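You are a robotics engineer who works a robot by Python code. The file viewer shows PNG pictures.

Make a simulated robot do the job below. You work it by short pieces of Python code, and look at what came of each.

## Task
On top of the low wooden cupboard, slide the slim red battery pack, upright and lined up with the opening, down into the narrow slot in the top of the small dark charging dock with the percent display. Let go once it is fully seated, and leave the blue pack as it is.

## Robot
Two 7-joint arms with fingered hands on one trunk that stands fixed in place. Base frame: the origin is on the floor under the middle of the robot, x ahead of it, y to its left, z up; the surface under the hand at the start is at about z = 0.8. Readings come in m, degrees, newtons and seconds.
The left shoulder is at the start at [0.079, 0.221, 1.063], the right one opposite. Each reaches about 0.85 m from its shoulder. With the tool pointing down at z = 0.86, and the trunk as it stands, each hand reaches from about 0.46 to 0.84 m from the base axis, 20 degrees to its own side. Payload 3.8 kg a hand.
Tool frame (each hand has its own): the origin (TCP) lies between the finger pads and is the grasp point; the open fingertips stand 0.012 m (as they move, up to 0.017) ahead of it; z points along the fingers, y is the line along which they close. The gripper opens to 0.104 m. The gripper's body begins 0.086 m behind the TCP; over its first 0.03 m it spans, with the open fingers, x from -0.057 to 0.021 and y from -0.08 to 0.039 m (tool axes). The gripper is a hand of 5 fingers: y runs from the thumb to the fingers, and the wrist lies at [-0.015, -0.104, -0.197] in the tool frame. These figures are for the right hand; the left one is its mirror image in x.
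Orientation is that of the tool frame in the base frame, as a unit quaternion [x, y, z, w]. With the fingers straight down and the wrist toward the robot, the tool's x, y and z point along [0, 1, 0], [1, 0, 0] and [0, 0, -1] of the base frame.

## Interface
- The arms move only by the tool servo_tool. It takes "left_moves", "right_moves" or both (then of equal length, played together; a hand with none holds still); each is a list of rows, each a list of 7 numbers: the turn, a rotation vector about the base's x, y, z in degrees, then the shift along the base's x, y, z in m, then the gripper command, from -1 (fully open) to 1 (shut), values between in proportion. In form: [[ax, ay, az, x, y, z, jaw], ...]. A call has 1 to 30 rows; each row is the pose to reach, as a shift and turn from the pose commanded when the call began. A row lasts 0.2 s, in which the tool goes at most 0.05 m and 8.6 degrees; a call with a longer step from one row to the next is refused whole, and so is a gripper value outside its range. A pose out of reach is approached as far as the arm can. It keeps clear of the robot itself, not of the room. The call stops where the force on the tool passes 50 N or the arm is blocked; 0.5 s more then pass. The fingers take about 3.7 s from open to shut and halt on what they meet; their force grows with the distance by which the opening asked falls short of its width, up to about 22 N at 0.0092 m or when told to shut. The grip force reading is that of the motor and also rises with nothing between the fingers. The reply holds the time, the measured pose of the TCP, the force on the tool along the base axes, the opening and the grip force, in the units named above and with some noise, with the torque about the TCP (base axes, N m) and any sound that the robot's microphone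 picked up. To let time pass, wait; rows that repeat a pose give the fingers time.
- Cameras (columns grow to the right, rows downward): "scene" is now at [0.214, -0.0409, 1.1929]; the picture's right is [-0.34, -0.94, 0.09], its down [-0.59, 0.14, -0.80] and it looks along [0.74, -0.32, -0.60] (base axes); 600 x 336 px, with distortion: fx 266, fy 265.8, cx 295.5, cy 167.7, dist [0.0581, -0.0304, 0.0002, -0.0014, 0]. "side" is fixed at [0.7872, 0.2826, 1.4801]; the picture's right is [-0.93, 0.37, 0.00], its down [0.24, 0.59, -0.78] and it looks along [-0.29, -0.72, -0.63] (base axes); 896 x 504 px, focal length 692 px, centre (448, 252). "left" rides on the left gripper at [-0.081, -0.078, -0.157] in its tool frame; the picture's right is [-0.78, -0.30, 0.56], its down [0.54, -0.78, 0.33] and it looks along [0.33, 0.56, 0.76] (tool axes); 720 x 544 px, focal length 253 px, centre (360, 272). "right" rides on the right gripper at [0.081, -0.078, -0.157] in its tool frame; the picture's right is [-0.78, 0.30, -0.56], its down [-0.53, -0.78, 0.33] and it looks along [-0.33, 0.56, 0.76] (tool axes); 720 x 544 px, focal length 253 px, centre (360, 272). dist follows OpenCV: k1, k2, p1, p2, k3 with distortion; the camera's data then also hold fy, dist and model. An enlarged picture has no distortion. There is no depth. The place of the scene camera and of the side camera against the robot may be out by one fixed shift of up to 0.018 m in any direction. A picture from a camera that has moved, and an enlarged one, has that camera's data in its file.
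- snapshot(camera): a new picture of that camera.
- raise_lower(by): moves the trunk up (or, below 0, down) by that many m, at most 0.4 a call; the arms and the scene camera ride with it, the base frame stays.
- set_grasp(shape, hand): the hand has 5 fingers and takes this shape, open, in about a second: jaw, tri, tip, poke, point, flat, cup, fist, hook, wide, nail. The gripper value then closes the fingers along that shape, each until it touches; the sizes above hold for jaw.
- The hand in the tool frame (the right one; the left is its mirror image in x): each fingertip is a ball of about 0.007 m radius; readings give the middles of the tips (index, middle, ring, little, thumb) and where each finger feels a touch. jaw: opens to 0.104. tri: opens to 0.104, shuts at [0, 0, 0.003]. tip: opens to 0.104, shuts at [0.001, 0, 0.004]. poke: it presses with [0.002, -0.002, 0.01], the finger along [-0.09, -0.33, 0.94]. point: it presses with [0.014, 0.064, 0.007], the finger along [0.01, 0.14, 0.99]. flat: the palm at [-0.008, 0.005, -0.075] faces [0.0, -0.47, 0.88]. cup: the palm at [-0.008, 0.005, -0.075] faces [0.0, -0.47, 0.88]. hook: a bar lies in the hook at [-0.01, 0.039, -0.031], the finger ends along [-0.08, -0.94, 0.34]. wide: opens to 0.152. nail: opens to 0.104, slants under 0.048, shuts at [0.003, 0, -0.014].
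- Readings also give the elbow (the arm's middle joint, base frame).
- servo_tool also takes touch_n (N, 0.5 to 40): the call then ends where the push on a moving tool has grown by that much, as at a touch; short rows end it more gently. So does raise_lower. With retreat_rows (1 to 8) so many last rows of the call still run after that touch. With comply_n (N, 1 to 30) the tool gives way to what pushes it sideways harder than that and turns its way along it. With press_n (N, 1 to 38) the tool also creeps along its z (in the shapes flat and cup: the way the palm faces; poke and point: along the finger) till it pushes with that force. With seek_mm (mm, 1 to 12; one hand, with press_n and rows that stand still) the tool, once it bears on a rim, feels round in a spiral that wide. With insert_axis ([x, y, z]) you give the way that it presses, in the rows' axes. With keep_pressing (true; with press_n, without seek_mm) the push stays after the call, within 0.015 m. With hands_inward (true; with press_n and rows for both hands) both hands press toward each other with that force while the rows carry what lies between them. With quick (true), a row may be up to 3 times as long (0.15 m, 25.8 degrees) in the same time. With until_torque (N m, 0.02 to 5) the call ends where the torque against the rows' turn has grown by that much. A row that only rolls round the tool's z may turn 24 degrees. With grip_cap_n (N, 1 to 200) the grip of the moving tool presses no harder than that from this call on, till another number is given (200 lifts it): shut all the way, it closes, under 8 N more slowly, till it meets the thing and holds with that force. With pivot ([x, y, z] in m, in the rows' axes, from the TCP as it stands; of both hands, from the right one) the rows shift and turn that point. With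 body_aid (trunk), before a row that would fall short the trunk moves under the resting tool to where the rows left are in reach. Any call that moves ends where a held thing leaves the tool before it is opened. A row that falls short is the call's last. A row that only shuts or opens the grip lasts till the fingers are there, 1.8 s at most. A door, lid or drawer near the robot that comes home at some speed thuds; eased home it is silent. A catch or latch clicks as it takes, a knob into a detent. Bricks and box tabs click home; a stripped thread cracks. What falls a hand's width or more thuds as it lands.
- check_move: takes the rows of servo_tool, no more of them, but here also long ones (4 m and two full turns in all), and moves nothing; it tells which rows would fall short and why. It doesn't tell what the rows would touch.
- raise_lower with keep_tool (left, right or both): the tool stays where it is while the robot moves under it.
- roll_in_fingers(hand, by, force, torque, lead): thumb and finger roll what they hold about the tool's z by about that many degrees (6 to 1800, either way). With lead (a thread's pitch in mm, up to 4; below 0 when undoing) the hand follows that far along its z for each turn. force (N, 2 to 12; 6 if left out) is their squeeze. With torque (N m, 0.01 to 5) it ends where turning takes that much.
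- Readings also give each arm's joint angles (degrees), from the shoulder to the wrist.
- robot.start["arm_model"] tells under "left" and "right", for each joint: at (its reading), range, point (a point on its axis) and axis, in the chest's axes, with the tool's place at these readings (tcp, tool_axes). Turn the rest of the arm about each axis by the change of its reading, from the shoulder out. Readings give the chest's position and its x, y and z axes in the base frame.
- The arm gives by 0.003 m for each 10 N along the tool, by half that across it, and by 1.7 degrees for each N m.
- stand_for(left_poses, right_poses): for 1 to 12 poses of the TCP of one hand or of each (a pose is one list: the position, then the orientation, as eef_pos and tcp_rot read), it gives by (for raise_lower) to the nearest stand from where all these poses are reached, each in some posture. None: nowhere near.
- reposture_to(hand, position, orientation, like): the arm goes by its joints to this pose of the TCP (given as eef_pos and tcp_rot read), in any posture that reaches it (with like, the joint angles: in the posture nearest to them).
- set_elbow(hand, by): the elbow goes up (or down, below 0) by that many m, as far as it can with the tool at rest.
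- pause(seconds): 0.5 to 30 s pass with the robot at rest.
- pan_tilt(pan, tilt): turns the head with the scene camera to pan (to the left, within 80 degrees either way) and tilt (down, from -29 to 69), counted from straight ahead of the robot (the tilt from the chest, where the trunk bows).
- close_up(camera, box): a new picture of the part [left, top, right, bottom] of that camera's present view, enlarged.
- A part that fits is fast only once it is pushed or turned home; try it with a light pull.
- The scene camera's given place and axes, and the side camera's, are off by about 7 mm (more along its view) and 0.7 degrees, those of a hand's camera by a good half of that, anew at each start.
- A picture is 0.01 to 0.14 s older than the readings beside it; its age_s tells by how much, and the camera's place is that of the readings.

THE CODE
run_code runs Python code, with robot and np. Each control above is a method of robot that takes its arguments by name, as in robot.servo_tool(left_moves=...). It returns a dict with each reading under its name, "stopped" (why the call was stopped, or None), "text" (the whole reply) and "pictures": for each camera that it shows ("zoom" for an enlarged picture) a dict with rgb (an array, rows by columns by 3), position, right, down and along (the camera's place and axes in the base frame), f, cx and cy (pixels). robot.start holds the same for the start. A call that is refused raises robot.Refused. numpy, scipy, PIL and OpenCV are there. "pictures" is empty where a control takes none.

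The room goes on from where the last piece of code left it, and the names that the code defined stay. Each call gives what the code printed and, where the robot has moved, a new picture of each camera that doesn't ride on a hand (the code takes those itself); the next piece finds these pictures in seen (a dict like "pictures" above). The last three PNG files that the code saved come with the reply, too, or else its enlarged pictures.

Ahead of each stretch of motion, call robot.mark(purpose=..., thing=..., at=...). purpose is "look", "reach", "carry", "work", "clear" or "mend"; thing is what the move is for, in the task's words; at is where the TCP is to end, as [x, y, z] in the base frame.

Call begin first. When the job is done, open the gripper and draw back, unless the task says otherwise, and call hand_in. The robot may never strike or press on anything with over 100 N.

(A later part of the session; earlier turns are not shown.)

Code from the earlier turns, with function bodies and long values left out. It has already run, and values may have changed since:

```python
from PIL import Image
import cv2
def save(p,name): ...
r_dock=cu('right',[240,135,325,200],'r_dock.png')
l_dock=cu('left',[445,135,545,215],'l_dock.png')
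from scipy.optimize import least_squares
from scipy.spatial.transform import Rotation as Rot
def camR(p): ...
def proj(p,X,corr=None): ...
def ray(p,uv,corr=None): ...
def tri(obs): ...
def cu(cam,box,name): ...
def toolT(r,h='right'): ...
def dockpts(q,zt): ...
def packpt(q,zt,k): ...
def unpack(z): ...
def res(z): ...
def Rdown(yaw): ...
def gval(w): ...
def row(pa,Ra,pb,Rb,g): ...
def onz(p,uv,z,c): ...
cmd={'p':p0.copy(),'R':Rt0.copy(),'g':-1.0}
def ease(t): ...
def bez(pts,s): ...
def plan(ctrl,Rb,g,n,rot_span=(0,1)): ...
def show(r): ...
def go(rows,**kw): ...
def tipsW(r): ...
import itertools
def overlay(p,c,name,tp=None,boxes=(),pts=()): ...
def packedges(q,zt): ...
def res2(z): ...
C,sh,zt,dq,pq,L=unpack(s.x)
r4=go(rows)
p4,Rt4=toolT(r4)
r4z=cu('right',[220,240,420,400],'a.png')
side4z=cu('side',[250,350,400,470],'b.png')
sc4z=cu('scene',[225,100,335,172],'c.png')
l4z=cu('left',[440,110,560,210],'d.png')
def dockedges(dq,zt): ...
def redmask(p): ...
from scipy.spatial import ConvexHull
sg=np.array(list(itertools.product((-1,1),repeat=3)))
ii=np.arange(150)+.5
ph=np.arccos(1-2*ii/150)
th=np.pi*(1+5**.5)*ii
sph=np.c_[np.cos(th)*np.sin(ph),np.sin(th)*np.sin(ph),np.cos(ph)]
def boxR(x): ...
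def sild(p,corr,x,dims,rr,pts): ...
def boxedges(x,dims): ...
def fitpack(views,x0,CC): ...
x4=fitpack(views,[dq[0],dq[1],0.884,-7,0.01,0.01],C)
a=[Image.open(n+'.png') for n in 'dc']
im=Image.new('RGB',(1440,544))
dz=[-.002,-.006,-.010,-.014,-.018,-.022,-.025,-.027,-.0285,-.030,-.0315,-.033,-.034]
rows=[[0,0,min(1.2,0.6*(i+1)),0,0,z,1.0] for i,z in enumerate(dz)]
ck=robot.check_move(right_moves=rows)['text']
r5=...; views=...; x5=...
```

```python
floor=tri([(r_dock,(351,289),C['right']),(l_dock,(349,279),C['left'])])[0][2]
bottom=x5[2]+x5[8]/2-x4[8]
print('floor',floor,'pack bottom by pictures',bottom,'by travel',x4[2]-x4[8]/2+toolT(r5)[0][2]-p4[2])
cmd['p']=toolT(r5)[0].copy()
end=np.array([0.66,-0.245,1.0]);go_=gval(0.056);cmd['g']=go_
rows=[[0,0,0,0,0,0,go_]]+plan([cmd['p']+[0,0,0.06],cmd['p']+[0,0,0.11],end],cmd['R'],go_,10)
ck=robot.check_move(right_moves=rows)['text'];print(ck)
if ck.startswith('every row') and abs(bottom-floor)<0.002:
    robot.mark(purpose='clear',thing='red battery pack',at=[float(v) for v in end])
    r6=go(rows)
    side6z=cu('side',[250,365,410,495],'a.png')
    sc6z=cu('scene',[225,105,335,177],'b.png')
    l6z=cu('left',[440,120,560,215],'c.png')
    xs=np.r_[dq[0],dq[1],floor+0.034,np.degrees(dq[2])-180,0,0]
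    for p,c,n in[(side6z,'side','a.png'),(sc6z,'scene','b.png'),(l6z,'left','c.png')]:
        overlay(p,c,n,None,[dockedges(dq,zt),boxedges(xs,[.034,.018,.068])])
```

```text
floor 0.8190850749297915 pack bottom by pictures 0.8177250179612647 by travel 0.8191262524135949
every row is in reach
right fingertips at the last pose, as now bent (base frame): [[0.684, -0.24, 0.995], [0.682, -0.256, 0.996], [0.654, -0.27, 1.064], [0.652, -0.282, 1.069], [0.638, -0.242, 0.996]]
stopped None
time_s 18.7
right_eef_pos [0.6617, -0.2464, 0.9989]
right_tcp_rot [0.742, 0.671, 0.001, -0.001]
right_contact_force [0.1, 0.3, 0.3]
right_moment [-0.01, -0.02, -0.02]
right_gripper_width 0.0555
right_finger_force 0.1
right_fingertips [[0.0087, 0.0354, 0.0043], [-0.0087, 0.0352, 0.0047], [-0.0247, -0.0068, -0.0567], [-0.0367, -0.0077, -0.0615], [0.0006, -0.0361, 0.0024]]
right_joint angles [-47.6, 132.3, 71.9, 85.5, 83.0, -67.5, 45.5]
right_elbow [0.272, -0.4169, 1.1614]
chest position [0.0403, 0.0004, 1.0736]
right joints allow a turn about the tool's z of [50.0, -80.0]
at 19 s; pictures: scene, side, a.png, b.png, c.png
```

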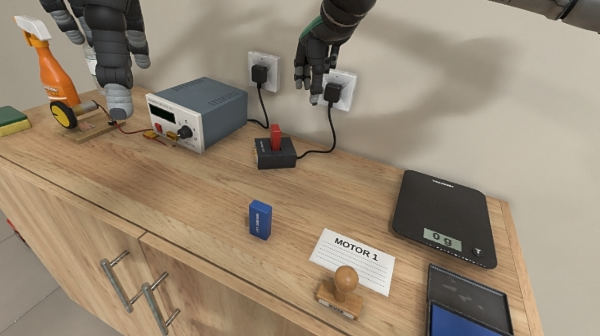

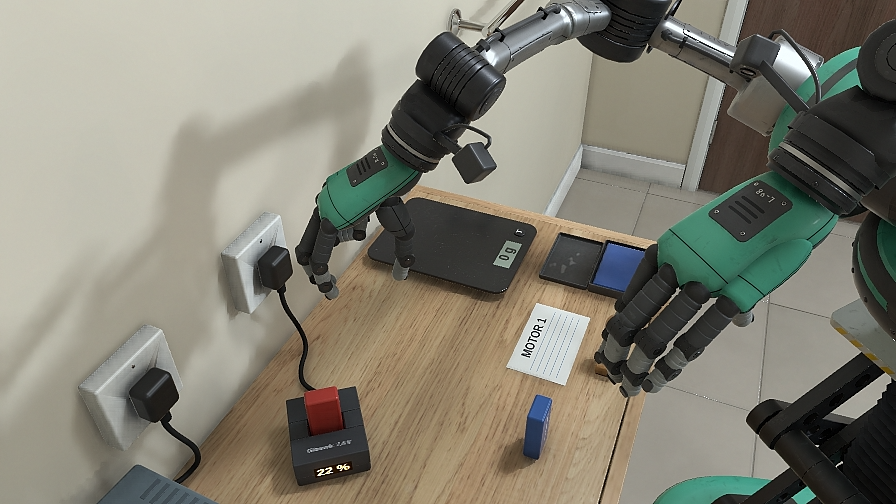

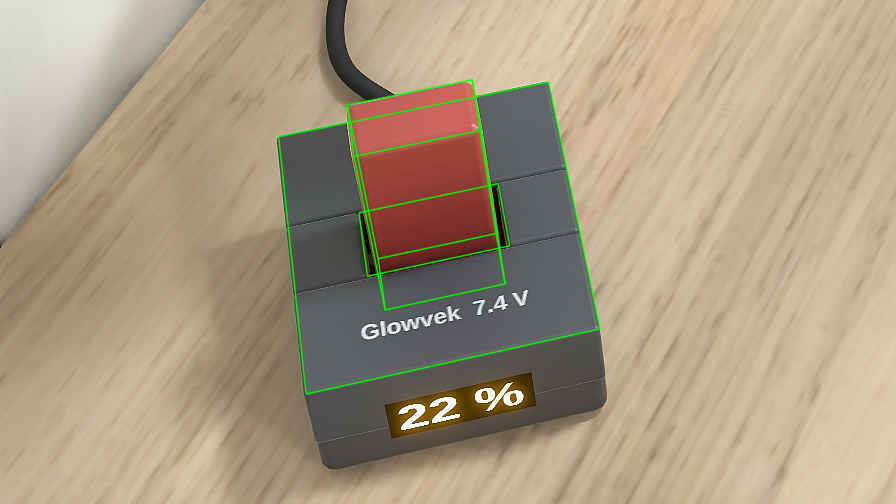

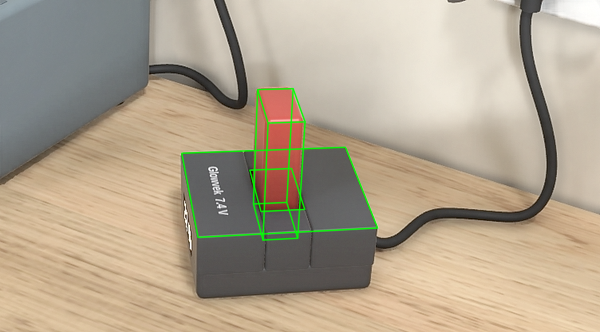

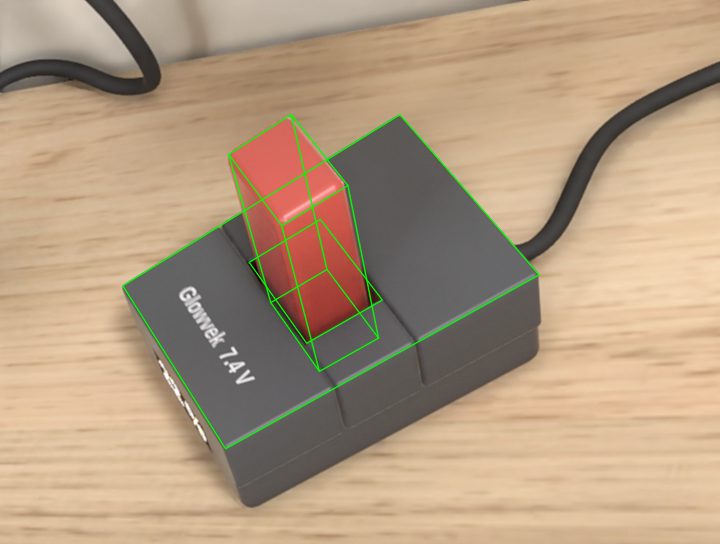

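Request:
hand_in()

```text
Handed in.
```

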